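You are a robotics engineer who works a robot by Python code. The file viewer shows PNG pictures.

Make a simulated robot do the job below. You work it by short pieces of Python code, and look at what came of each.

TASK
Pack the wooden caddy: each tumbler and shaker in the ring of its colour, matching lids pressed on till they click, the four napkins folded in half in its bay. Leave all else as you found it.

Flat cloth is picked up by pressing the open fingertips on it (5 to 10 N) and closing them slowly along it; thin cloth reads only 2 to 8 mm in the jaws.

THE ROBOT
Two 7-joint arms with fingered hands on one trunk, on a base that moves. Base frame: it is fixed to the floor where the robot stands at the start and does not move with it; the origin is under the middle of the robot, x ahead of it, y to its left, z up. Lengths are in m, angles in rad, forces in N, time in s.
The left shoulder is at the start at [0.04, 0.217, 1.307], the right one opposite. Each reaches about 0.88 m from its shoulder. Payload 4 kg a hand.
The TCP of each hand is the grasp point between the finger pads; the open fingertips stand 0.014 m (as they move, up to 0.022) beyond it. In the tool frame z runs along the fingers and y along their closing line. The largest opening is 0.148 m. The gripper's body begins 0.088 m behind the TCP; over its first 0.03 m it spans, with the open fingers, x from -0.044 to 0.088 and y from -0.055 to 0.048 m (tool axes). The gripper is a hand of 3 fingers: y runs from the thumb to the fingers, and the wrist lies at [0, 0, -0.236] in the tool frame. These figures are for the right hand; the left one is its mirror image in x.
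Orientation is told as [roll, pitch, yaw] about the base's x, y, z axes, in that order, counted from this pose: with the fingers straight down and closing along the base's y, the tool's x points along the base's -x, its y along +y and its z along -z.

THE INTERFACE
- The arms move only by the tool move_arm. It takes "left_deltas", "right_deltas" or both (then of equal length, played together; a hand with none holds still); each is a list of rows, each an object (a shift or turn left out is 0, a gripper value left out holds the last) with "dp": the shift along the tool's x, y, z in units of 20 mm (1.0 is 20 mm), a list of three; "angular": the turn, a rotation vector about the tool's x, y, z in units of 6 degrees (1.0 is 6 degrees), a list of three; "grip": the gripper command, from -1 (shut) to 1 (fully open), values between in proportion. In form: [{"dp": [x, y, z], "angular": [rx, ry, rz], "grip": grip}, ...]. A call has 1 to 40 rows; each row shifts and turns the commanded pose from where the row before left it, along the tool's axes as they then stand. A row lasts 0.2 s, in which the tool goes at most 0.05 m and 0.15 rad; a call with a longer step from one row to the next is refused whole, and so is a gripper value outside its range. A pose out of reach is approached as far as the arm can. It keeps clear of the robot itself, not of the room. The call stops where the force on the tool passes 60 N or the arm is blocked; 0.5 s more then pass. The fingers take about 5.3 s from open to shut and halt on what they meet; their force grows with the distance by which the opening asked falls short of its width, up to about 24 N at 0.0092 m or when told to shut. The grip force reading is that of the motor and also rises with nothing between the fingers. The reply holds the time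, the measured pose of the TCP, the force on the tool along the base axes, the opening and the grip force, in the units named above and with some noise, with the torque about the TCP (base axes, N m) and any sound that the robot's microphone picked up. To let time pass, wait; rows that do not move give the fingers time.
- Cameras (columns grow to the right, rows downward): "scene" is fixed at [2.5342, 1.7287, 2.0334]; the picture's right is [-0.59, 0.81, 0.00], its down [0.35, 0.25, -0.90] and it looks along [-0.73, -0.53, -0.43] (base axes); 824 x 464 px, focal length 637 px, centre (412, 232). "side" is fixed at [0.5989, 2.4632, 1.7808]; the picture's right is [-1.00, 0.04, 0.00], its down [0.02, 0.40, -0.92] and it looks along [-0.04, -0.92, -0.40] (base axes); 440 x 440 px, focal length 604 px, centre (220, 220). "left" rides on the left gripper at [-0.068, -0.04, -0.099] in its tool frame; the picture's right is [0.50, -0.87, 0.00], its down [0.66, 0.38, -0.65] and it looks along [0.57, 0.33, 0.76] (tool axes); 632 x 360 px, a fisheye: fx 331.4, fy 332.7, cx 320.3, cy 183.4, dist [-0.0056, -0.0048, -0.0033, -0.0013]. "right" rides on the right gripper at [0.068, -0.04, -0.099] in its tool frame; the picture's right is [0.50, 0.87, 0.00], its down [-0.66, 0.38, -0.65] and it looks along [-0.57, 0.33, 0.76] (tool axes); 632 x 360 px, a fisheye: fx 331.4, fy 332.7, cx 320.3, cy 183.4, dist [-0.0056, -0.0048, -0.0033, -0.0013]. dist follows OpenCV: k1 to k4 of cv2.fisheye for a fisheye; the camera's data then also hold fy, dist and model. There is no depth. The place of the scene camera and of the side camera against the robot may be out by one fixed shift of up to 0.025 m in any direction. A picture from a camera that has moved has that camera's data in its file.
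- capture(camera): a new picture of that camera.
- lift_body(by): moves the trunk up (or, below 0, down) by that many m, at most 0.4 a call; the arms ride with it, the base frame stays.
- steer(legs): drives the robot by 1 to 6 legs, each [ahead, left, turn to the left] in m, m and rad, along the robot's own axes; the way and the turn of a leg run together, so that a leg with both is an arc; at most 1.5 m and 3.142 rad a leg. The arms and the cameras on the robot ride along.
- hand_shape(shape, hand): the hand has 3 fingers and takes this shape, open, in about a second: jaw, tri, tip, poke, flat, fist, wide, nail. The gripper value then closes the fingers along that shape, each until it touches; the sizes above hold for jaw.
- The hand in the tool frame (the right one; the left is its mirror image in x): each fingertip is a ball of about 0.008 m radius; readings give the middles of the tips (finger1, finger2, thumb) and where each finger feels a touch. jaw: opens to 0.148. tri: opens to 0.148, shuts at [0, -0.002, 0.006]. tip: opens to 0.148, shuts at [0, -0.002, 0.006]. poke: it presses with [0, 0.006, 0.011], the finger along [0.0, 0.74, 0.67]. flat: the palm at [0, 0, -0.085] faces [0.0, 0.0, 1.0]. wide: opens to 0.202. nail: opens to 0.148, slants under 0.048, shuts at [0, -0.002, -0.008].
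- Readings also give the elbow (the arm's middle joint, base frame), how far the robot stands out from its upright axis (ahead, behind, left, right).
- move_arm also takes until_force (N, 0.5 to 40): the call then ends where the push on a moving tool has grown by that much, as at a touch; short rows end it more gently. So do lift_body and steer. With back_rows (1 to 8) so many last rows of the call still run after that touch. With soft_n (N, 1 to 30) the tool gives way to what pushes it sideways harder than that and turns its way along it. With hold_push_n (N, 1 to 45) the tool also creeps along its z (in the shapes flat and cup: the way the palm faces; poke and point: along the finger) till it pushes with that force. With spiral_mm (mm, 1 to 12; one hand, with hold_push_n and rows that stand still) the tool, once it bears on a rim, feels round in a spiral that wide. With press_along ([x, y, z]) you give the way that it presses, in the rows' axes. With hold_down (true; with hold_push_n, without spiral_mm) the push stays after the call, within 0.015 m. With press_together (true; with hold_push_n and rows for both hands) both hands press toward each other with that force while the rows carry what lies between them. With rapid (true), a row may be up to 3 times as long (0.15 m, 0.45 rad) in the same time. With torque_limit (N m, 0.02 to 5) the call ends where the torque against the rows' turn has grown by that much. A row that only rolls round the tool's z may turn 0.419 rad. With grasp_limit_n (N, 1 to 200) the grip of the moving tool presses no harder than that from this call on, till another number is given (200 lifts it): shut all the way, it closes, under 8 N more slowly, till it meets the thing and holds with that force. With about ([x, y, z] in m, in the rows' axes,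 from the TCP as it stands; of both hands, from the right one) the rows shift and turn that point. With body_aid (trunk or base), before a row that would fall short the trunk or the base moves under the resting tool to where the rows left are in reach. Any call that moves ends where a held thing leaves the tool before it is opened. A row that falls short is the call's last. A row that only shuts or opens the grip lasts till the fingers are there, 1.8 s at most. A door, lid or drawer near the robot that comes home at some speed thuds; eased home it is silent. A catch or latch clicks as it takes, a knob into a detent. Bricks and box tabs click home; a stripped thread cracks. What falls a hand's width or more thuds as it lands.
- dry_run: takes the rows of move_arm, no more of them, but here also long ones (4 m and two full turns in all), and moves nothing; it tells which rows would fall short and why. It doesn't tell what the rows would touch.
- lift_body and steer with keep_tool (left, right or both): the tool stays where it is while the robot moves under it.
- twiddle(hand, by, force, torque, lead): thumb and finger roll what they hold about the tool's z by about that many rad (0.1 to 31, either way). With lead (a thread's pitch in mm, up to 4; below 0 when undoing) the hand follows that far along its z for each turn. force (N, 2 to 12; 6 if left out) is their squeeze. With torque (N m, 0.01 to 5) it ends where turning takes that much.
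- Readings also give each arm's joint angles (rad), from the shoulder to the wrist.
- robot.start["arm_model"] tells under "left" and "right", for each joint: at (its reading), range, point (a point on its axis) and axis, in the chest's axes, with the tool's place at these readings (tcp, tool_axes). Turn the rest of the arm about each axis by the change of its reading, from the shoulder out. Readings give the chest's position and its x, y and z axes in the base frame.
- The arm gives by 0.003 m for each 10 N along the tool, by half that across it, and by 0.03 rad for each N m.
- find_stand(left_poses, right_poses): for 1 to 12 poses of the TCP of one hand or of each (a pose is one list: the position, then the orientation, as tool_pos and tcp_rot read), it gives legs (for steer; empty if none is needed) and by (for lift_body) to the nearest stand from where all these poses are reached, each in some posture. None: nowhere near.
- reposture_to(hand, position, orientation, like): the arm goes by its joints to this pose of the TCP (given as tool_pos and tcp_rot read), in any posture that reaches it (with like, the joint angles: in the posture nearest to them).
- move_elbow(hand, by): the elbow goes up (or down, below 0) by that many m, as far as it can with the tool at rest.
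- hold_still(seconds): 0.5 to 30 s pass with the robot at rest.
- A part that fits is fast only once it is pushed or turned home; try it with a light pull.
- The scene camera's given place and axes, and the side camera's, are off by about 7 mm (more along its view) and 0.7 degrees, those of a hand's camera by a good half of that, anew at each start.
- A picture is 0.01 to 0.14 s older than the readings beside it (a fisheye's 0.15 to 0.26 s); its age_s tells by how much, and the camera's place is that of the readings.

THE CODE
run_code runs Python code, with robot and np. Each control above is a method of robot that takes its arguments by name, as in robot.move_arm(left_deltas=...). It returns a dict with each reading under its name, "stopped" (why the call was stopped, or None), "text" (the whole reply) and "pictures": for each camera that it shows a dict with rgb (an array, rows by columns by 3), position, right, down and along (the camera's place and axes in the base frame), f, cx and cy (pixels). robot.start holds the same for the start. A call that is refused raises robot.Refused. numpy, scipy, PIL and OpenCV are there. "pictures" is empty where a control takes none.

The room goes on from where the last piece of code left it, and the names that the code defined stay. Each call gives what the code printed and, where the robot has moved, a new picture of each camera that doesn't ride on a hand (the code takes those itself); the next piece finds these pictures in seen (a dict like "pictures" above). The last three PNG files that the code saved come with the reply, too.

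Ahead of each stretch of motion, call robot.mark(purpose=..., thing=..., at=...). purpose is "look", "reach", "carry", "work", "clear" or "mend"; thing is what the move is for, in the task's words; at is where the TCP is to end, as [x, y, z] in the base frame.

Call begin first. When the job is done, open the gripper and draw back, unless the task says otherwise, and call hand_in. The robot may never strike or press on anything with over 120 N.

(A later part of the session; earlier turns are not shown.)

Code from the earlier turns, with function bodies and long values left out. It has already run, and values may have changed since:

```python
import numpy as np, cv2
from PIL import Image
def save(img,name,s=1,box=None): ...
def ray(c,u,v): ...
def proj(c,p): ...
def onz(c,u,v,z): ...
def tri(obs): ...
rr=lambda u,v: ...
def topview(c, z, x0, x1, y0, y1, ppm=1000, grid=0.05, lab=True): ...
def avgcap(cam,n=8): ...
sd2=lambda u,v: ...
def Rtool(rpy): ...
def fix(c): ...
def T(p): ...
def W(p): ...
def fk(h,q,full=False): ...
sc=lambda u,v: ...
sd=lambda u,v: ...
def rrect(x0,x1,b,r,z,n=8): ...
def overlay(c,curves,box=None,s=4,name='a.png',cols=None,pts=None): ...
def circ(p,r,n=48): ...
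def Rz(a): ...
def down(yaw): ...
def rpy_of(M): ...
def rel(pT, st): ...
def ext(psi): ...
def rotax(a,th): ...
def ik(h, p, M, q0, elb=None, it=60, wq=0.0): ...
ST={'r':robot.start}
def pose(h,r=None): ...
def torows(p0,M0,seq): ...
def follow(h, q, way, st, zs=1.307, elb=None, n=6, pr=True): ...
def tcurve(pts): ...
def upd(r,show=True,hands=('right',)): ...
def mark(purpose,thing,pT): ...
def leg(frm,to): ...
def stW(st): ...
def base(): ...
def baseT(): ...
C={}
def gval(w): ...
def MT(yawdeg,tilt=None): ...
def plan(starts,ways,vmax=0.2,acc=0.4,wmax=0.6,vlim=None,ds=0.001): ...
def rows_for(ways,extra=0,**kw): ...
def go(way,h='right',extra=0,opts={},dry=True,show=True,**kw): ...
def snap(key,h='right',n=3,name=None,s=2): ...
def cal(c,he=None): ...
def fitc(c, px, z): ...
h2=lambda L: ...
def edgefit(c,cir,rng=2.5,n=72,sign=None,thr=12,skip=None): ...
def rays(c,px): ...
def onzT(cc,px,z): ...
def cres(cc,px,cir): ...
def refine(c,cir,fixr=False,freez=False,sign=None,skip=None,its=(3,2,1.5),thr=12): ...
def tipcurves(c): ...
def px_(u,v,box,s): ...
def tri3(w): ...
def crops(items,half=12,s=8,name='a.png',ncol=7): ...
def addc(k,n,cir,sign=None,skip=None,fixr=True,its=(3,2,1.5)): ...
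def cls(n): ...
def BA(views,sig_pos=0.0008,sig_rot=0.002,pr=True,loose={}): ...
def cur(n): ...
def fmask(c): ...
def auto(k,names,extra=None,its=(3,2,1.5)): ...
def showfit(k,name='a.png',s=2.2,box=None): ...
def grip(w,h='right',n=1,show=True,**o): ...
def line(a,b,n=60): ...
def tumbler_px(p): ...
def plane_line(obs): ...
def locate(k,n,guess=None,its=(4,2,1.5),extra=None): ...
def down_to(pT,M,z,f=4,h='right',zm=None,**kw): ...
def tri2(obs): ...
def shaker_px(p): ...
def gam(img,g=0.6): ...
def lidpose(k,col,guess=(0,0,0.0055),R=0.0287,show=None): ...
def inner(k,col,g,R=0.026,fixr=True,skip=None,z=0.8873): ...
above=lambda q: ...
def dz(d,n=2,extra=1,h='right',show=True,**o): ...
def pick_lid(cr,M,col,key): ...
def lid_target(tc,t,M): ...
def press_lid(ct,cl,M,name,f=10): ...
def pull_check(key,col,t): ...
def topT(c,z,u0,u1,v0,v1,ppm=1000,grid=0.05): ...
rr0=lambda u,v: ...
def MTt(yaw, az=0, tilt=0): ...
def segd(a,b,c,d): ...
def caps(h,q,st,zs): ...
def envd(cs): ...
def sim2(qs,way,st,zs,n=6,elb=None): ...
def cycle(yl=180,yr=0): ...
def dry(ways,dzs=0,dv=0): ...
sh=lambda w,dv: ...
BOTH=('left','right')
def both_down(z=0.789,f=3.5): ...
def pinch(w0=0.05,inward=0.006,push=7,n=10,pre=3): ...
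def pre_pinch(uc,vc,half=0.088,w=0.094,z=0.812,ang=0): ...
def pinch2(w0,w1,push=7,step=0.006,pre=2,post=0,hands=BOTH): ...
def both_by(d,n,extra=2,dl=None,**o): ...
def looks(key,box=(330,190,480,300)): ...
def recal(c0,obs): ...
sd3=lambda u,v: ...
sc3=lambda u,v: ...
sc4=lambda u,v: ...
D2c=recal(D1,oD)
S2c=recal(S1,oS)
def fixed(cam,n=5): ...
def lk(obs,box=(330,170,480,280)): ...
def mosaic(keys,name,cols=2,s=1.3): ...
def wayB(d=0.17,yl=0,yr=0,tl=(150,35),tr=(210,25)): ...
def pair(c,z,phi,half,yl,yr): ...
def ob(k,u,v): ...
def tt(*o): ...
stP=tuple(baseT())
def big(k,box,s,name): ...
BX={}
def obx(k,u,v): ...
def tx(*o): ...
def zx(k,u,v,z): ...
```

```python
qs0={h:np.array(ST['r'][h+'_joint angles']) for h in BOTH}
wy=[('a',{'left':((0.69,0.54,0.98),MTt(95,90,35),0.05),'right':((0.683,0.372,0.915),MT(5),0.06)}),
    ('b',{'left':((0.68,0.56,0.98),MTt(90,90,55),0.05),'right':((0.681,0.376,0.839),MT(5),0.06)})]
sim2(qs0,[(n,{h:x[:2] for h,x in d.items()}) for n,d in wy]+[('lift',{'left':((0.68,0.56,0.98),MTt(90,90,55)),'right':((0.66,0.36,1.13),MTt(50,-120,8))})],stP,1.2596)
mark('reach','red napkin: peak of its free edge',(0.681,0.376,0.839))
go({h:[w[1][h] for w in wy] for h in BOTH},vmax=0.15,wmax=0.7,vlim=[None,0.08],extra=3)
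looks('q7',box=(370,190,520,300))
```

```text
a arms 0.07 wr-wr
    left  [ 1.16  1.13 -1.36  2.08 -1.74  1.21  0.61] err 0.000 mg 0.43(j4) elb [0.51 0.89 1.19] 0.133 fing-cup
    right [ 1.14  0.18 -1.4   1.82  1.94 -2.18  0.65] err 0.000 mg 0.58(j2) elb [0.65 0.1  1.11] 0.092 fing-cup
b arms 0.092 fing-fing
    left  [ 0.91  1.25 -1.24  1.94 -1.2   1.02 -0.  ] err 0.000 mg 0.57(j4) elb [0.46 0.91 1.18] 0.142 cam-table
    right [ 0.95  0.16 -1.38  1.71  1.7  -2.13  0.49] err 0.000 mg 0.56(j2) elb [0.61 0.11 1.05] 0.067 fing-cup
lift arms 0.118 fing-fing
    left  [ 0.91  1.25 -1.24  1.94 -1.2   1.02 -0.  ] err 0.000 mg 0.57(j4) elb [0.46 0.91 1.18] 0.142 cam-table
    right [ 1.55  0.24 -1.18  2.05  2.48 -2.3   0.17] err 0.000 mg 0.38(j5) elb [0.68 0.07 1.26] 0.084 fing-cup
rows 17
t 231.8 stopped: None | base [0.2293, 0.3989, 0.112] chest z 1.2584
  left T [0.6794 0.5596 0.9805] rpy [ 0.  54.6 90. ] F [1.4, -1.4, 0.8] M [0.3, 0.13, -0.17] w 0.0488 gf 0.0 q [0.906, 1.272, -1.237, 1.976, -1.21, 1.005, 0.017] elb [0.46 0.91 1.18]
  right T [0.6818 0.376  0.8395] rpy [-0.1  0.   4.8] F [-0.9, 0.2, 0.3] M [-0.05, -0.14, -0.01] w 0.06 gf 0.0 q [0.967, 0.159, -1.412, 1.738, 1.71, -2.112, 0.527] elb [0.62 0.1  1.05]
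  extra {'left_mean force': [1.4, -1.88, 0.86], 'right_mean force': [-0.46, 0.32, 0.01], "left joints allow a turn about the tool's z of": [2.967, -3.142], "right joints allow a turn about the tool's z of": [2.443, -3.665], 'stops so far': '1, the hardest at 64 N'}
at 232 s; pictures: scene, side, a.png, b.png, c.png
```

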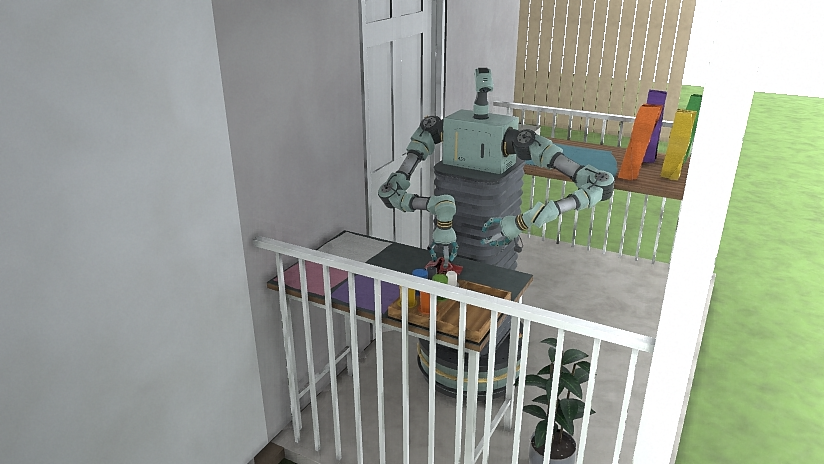

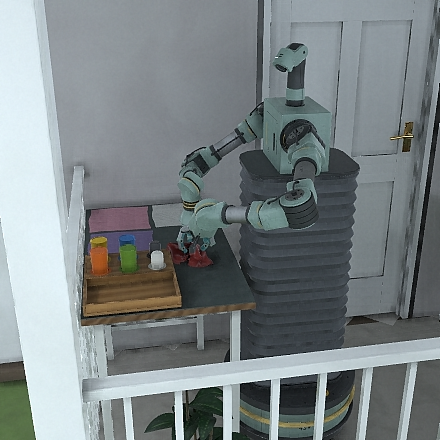

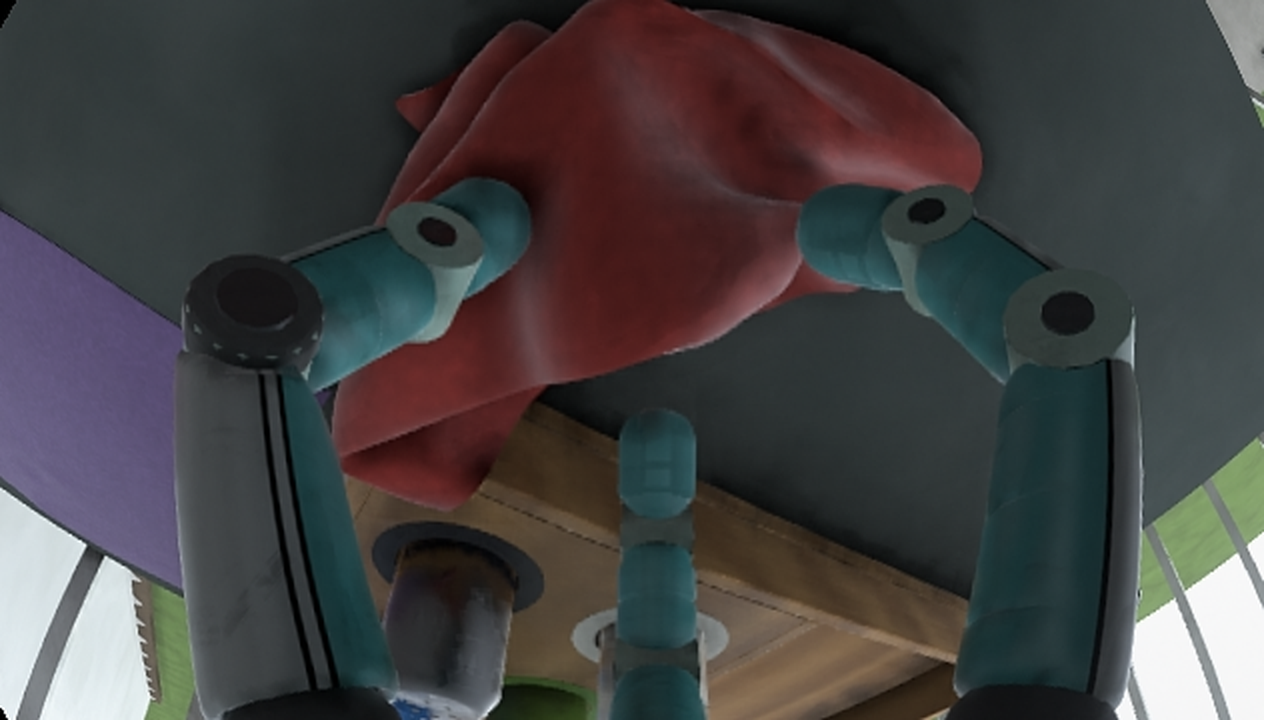

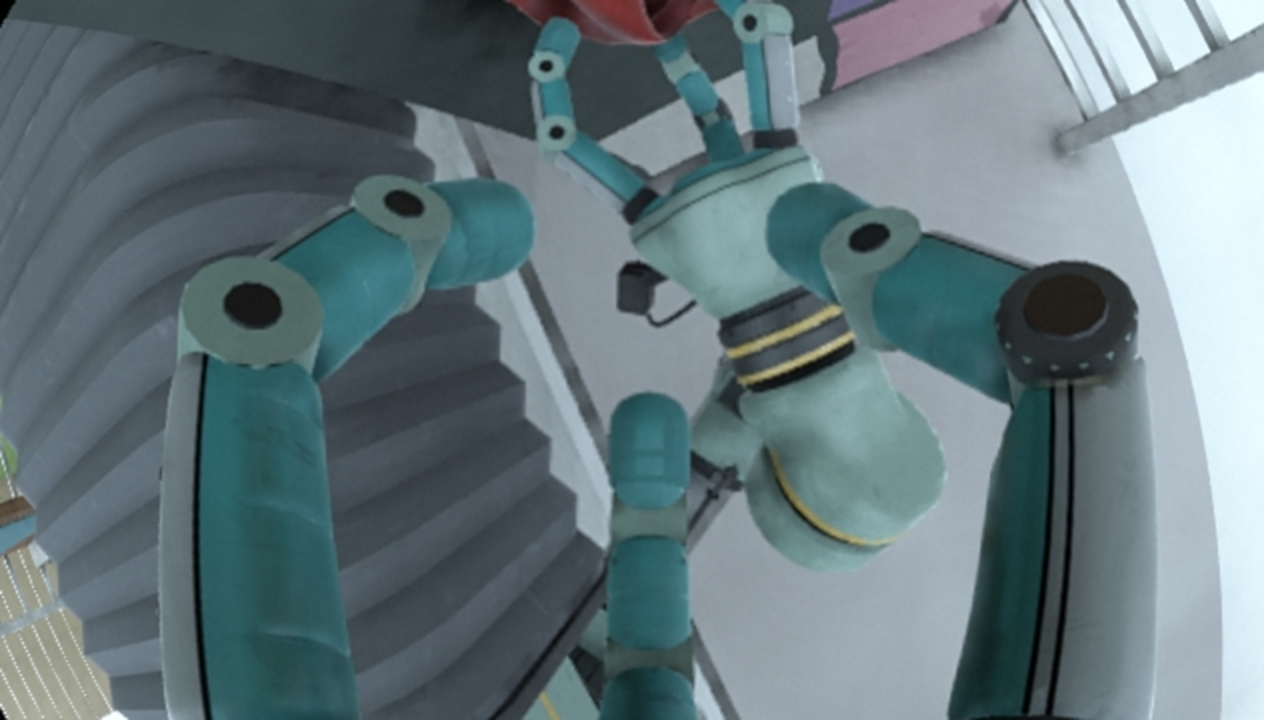

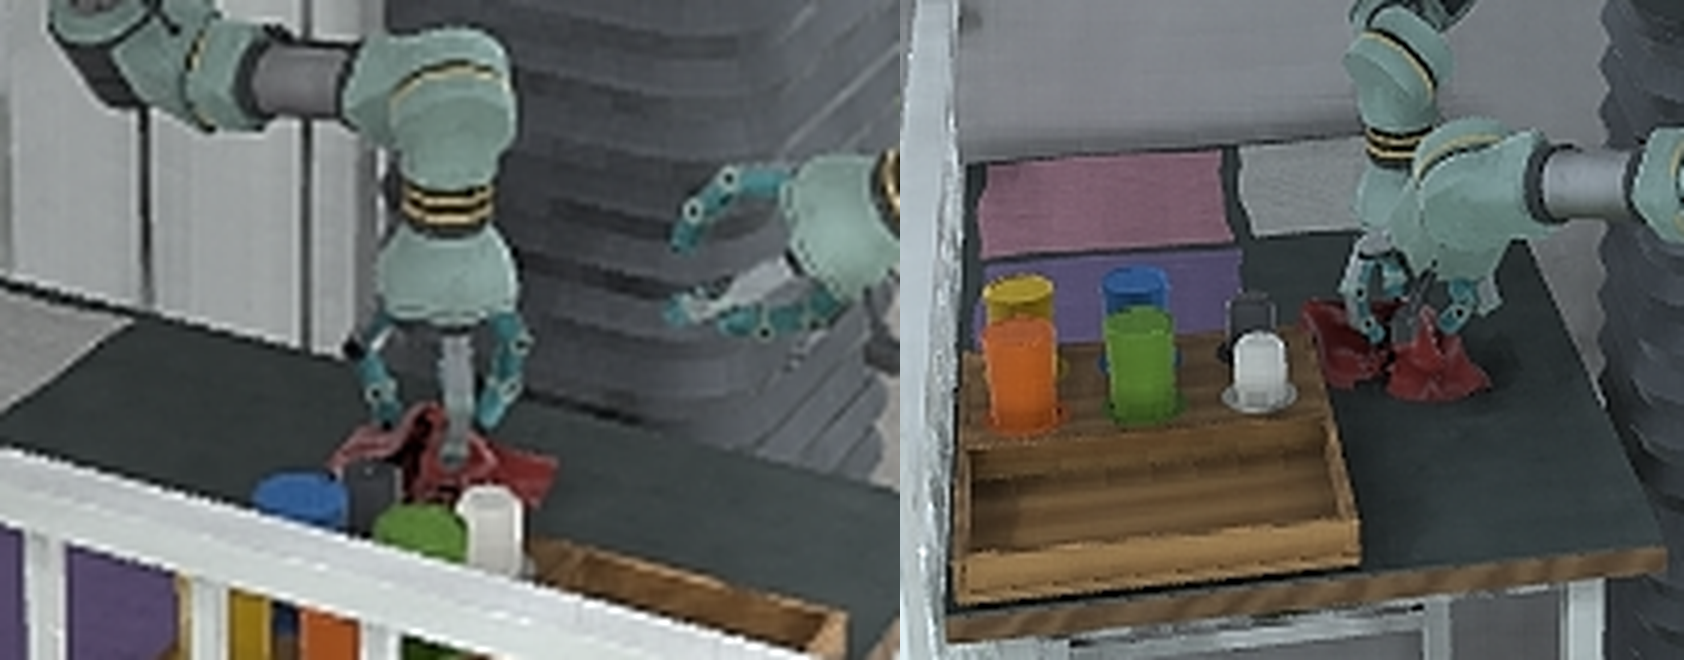

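```python
r=upd(robot.move_arm(right_deltas=[{'dp':[0,0,0.2],'grip':-1},{'grip':-1},{'grip':-1},{'grip':-1}],grasp_limit_n=10))
print(r['right_fingertips'],r.get('right_touch'))
looks('q8',box=(370,190,520,300))
```

```text
t 233.2 stopped: None | base [0.2293, 0.3989, 0.112] chest z 1.2584
  right T [0.6813 0.3761 0.8355] rpy [-0.1  0.   4.8] F [-0.4, 0.4, 0.2] M [-0.08, -0.07, -0.01] w 0.0308 gf 0.1 q [0.958, 0.159, -1.412, 1.733, 1.696, -2.107, 0.518] elb [0.62 0.1  1.05]
  extra {'left_mean force': [1.28, -1.68, 0.84], 'right_mean force': [-0.49, 0.53, 0.14], "right joints allow a turn about the tool's z of": [2.443, -3.491], 'stops so far': '1, the hardest at 64 N'}
[[0.0203, 0.0118, 0.005], [-0.0187, 0.0113, 0.0063], [-0.0003, -0.0222, 0.0063]] None
at 235 s; pictures: scene, side, a.png, b.png, c.png
```

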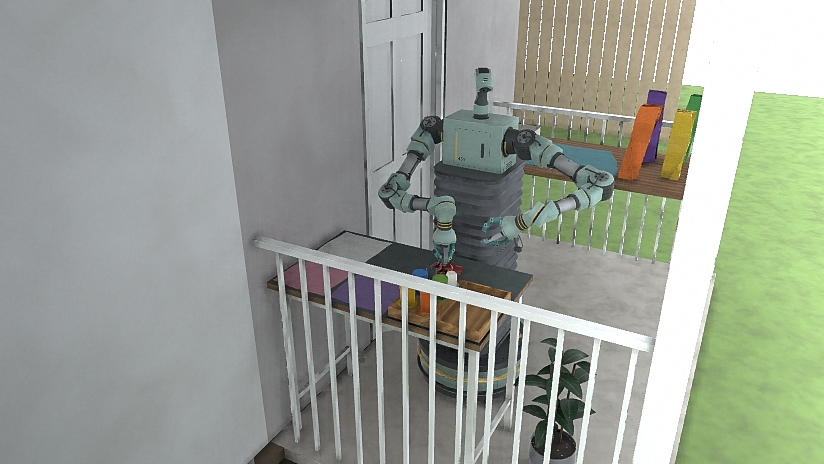

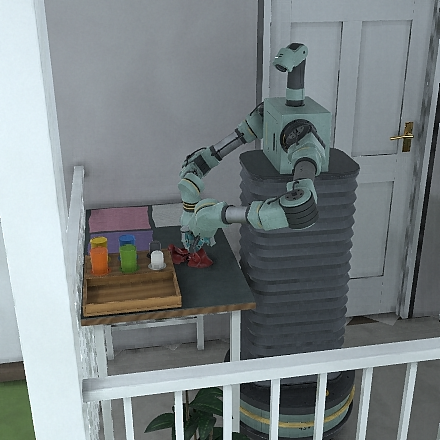

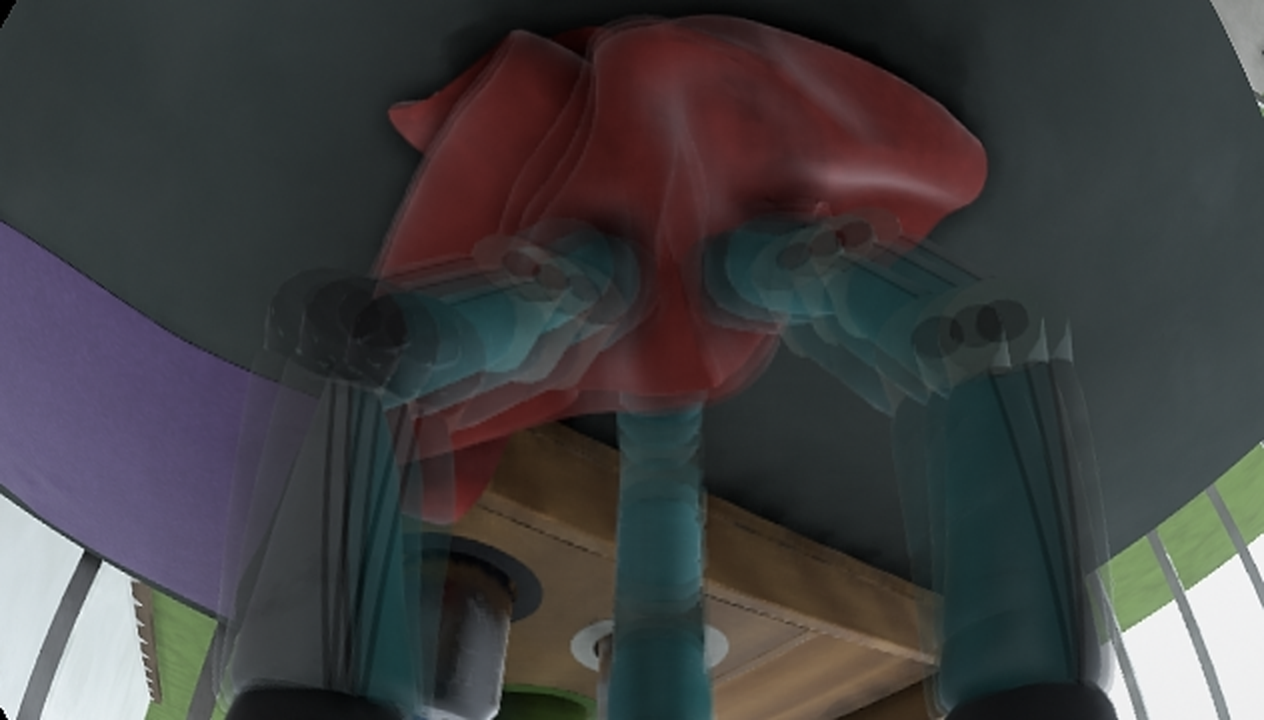

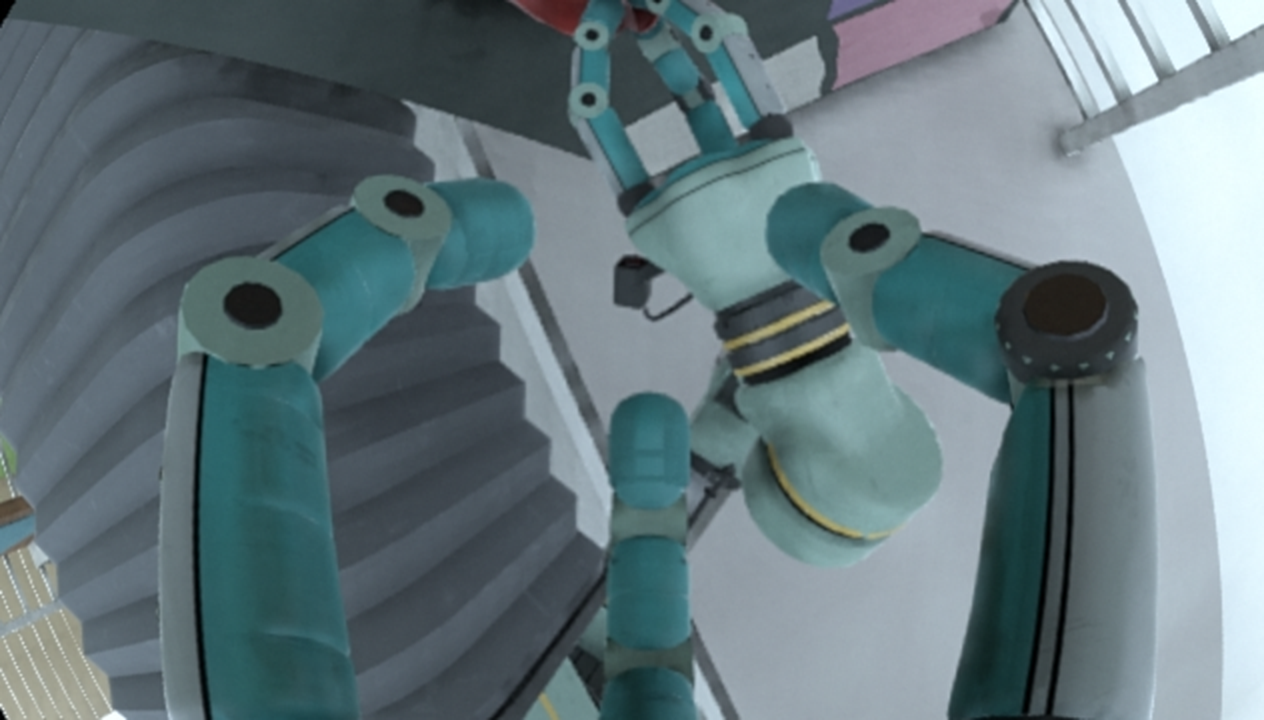

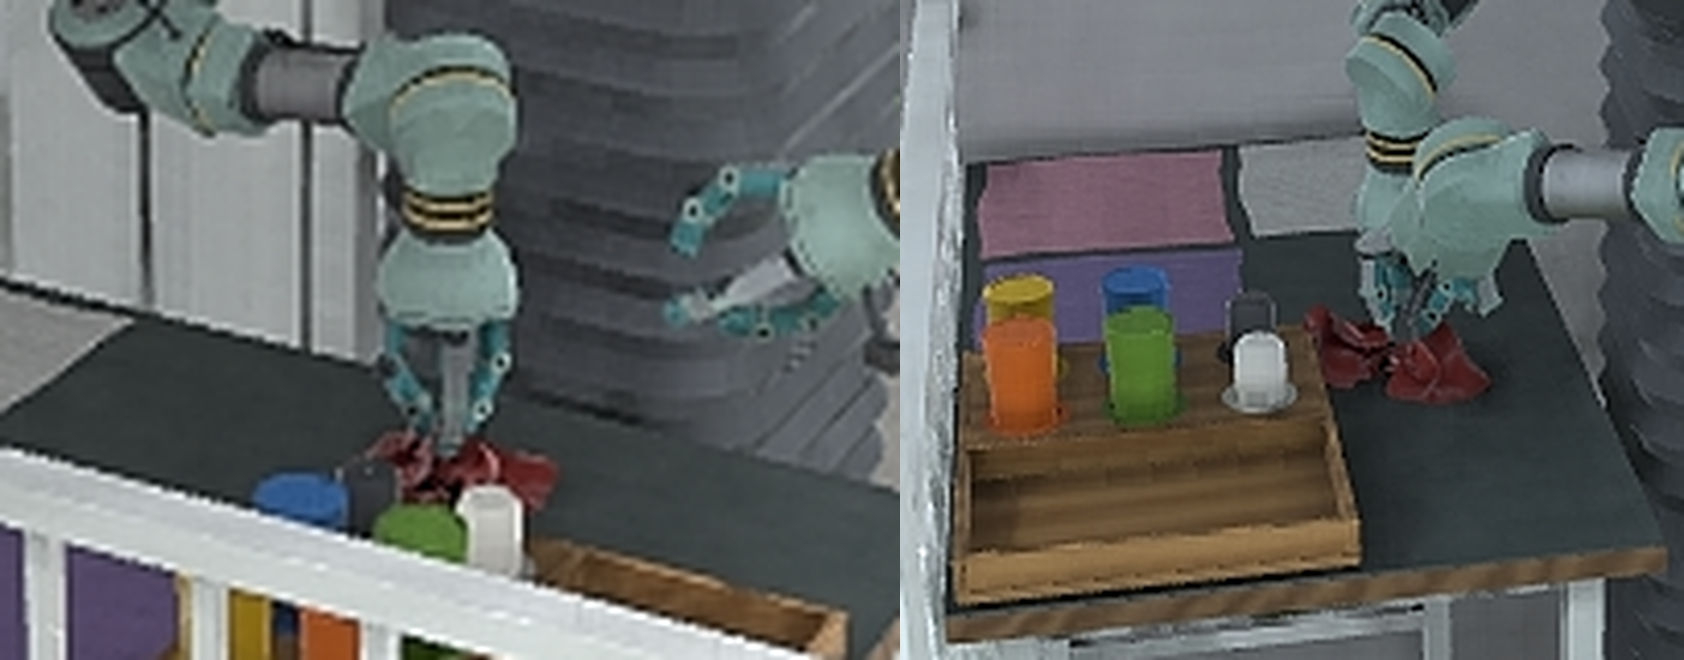

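```python
def now(show=True,hands=BOTH):
    r=robot.capture(camera='right'); upd({k:v for k,v in r.items() if k!='pictures'},show,hands); return r
r=now(); print(r.keys()); print(r['text'][:1500])
looks('q8',box=(370,190,520,300))
```

```text
t 233.2 stopped: None | base [0.2293, 0.3989, 0.112] chest z 1.2584
  left T [0.6792 0.5591 0.9805] rpy [ 0.  54.6 90. ] F [1.3, -1.7, 1.0] M [0.35, 0.12, -0.14] w 0.0488 gf 0.0 q [0.906, 1.271, -1.237, 1.977, -1.211, 1.004, 0.019] elb [0.46 0.91 1.18]
  right T [0.6813 0.3761 0.8355] rpy [-0.1  0.   4.8] F [-0.4, 0.4, 0.2] M [-0.08, -0.07, -0.01] w 0.0308 gf 0.1 q [0.958, 0.159, -1.412, 1.733, 1.696, -2.107, 0.518] elb [0.62 0.1  1.05]
  extra {'taken': ''}
dict_keys(['stopped', 'text', 'taken', 'pictures'])
taken
at 235 s; pictures: a.png, b.png, c.png
```

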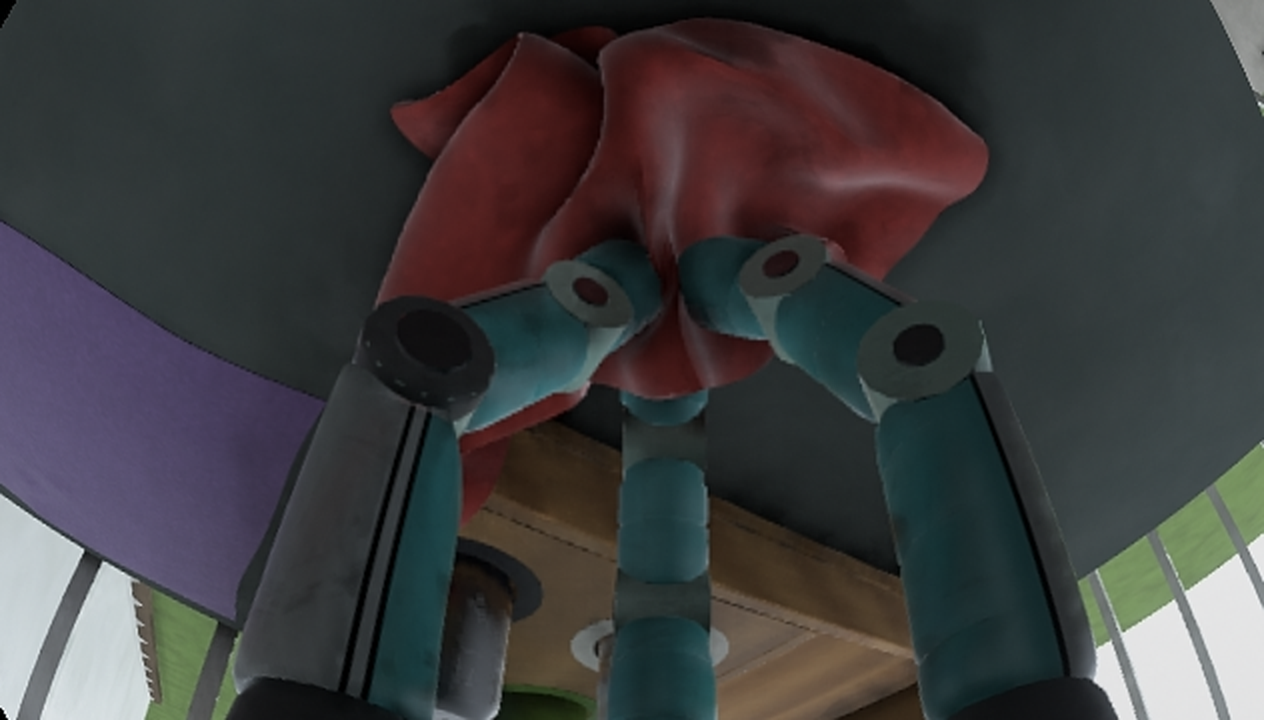

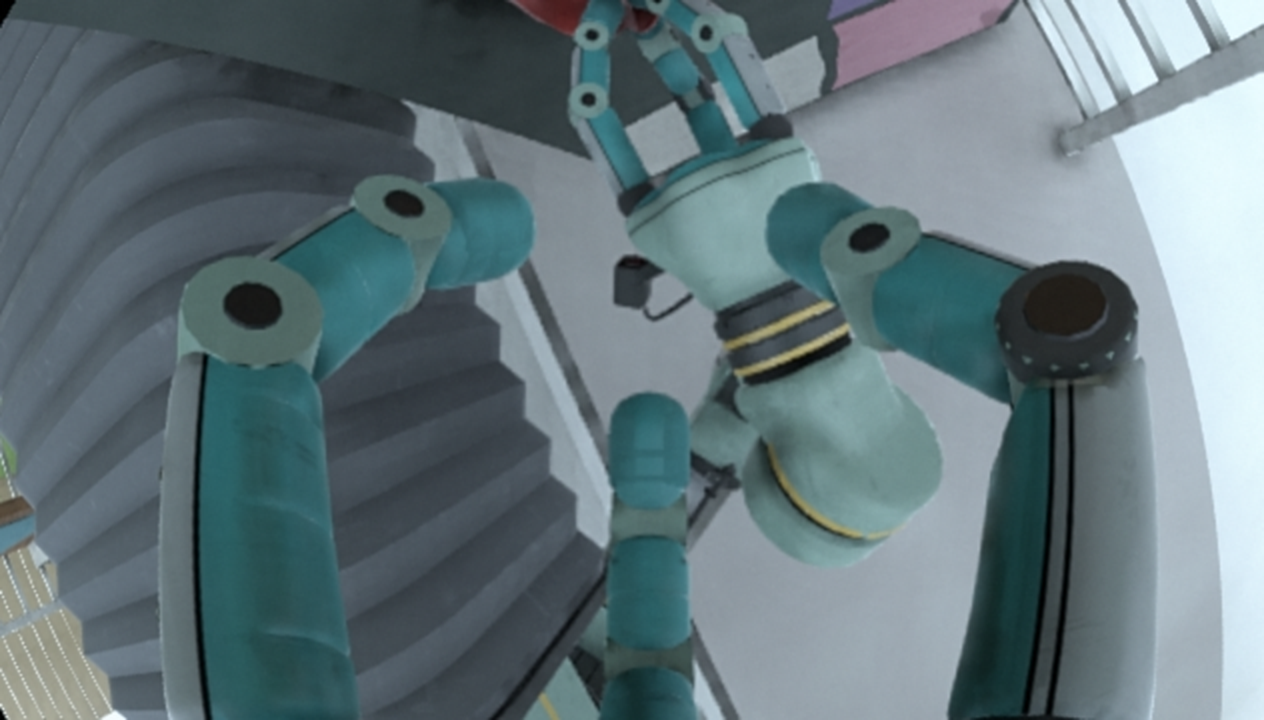

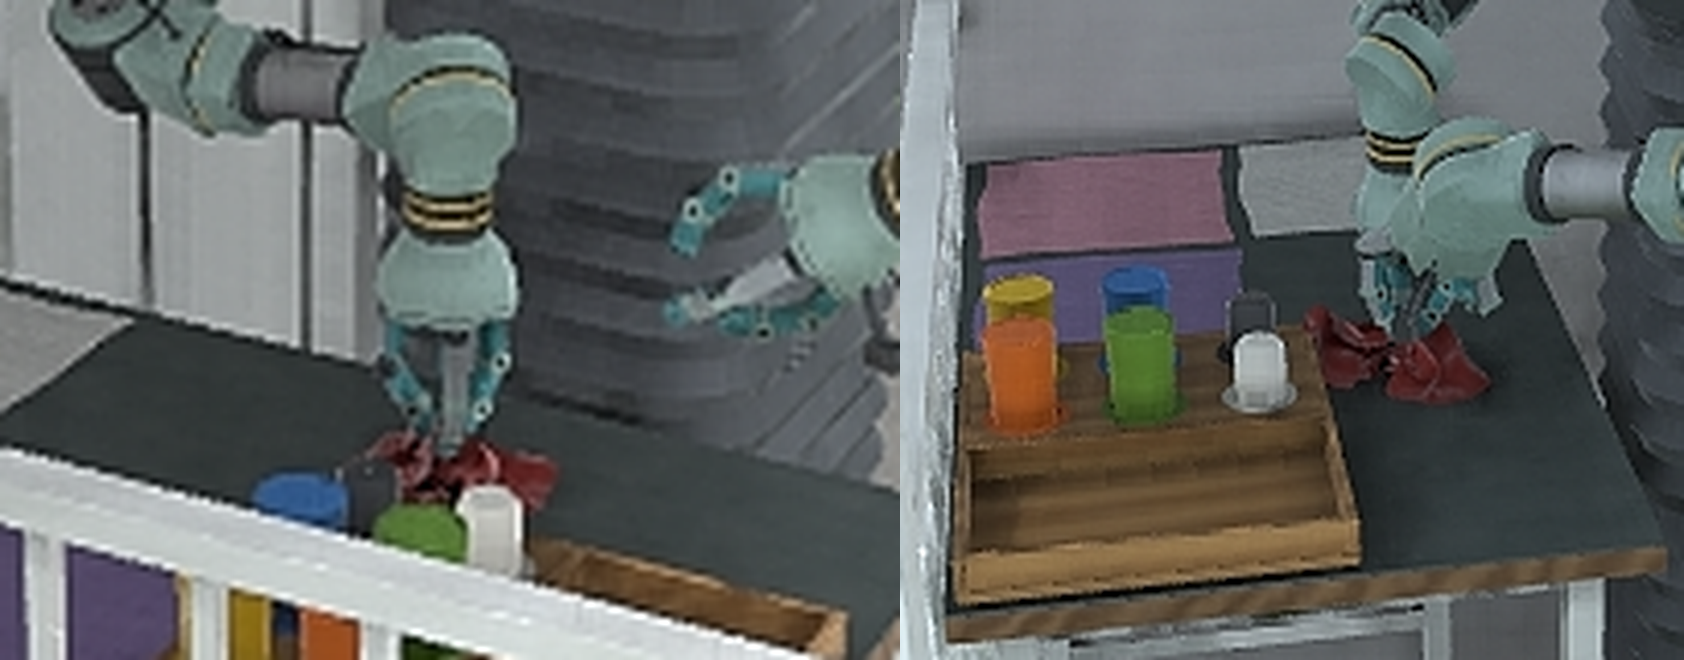

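```python
mark('mend','red napkin: lift it so it hangs free',(0.66,0.36,1.13))
r=go([((0.675,0.372,0.92),MT(10)),((0.66,0.36,1.13),MTt(50,-120,8))],vmax=0.15,extra=4)
print(r['right_fingertips'],r.get('right_touch'))
looks('q9',box=(370,170,520,280))
```

```text
rows 16
t 238.5 stopped: None | base [0.2293, 0.3989, 0.112] chest z 1.2563
  right T [0.6603 0.3588 1.13  ] rpy [ 1.5 -8.1 49.8] F [0.0, -0.3, -0.1] M [0.06, -0.01, -0.03] w 0.0 gf 10.0 q [1.56, 0.237, -1.175, 2.075, 2.485, -2.286, 0.197] elb [0.68 0.07 1.26]
  extra {'left_mean force': [1.27, -1.61, 0.82], 'right_mean force': [-0.22, -0.51, -0.17], "right joints allow a turn about the tool's z of": [4.189, -3.665], 'stops so far': '1, the hardest at 64 N'}
[[0.0095, 0.0054, 0.0077], [-0.0066, 0.0055, 0.0072], [0.0, -0.0086, 0.007]] None
at 239 s; pictures: scene, side, a.png, b.png, c.png
```

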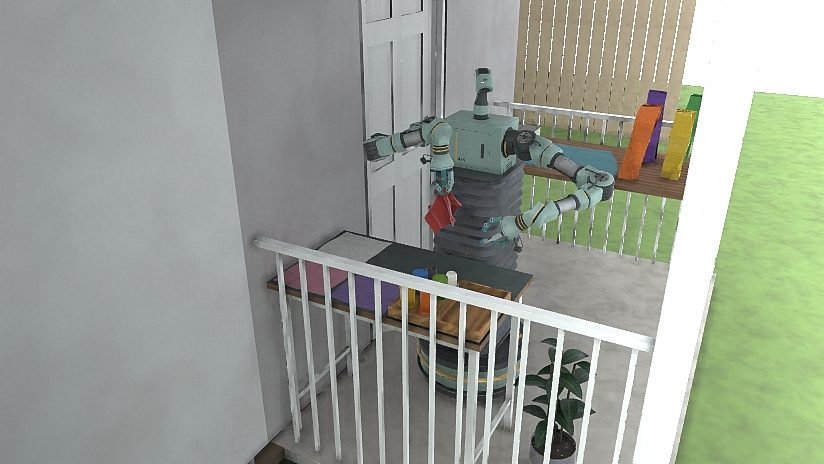

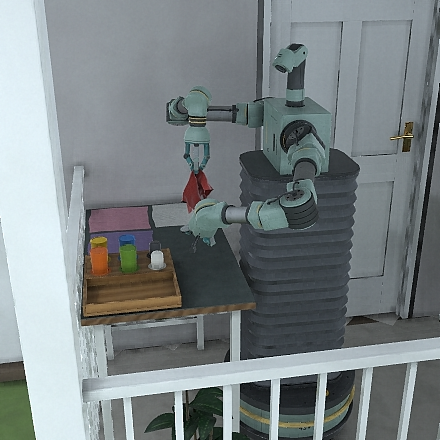

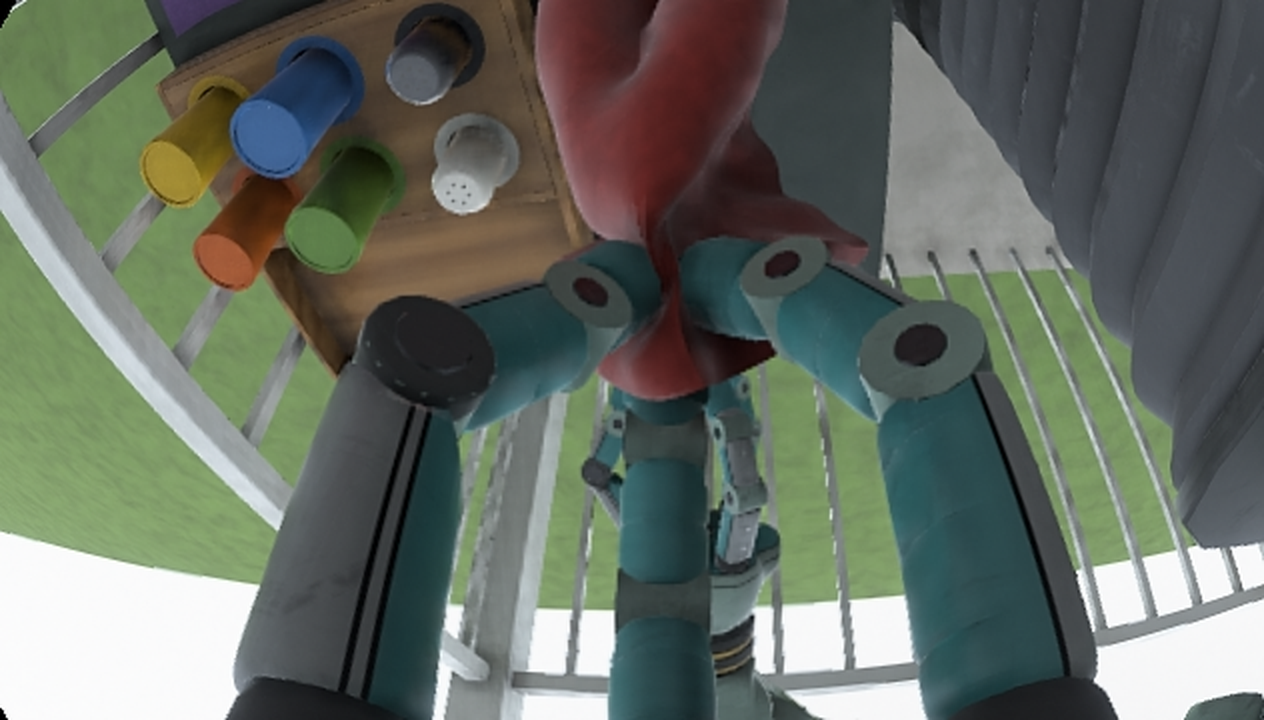

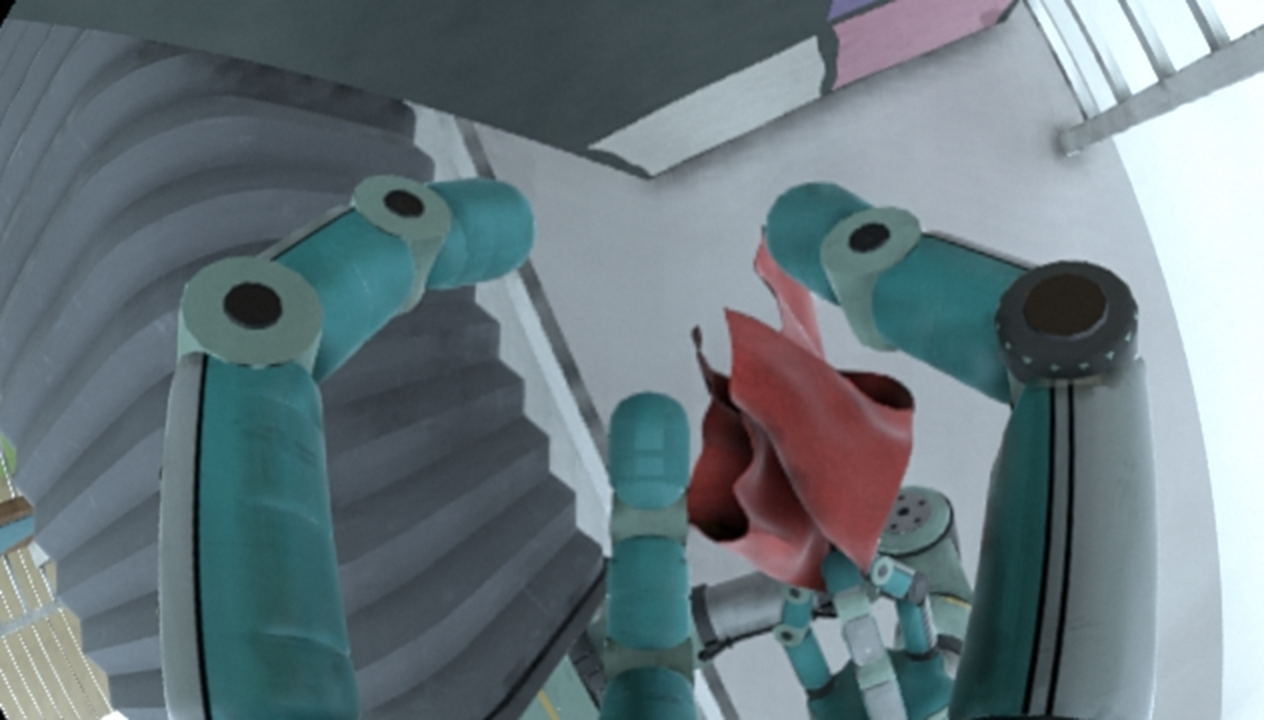

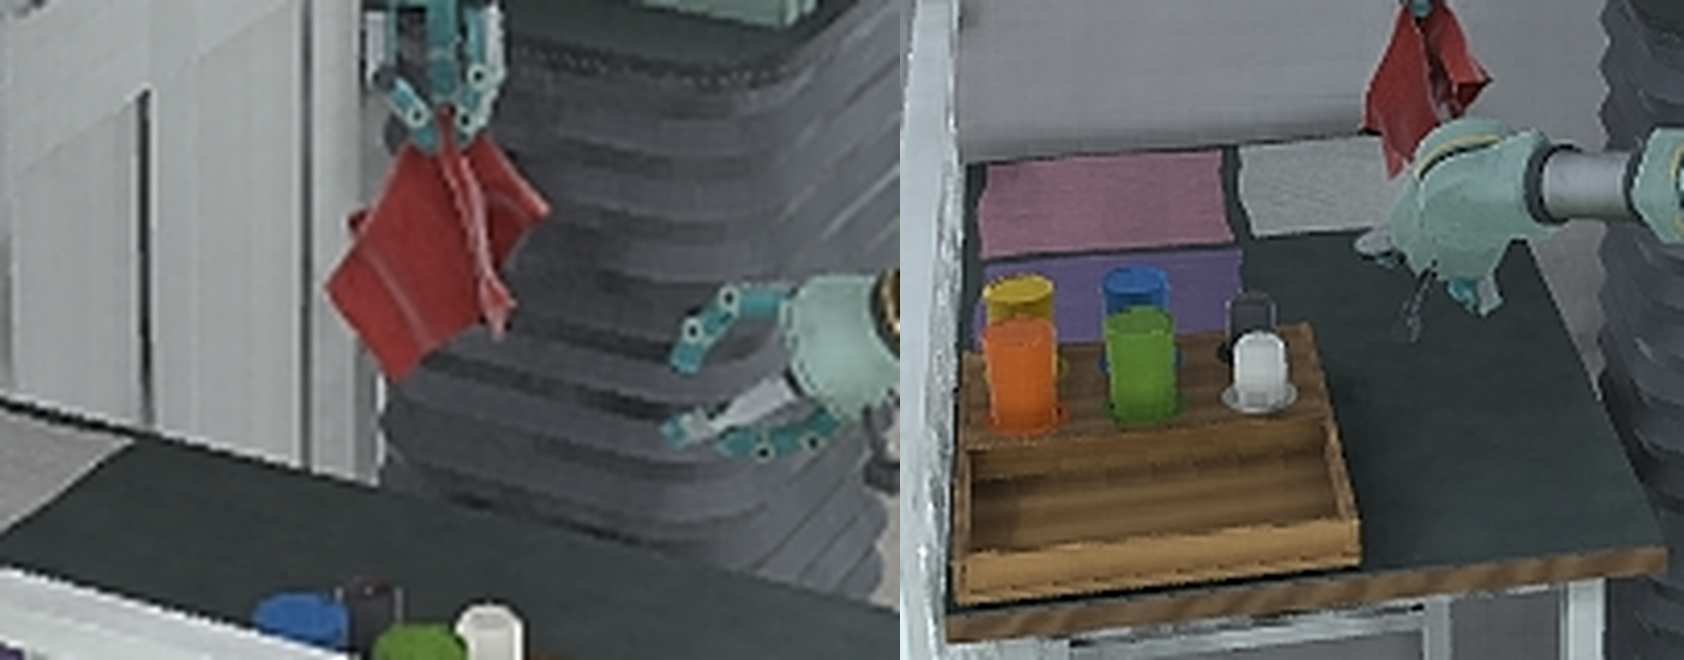

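```python
snap('r1l','left',n=8); snap('r1r',n=4); C['r1s']=avgcap('scene',12); C['r1d']=avgcap('side',12)
big('r1l',(325,100,475,310),6,'a.png'); big('r1s',(415,180,475,240),16,'b.png'); big('r1d',(170,160,230,220),16,'c.png')
```

```text
at 239 s; pictures: a.png, b.png, c.png
```

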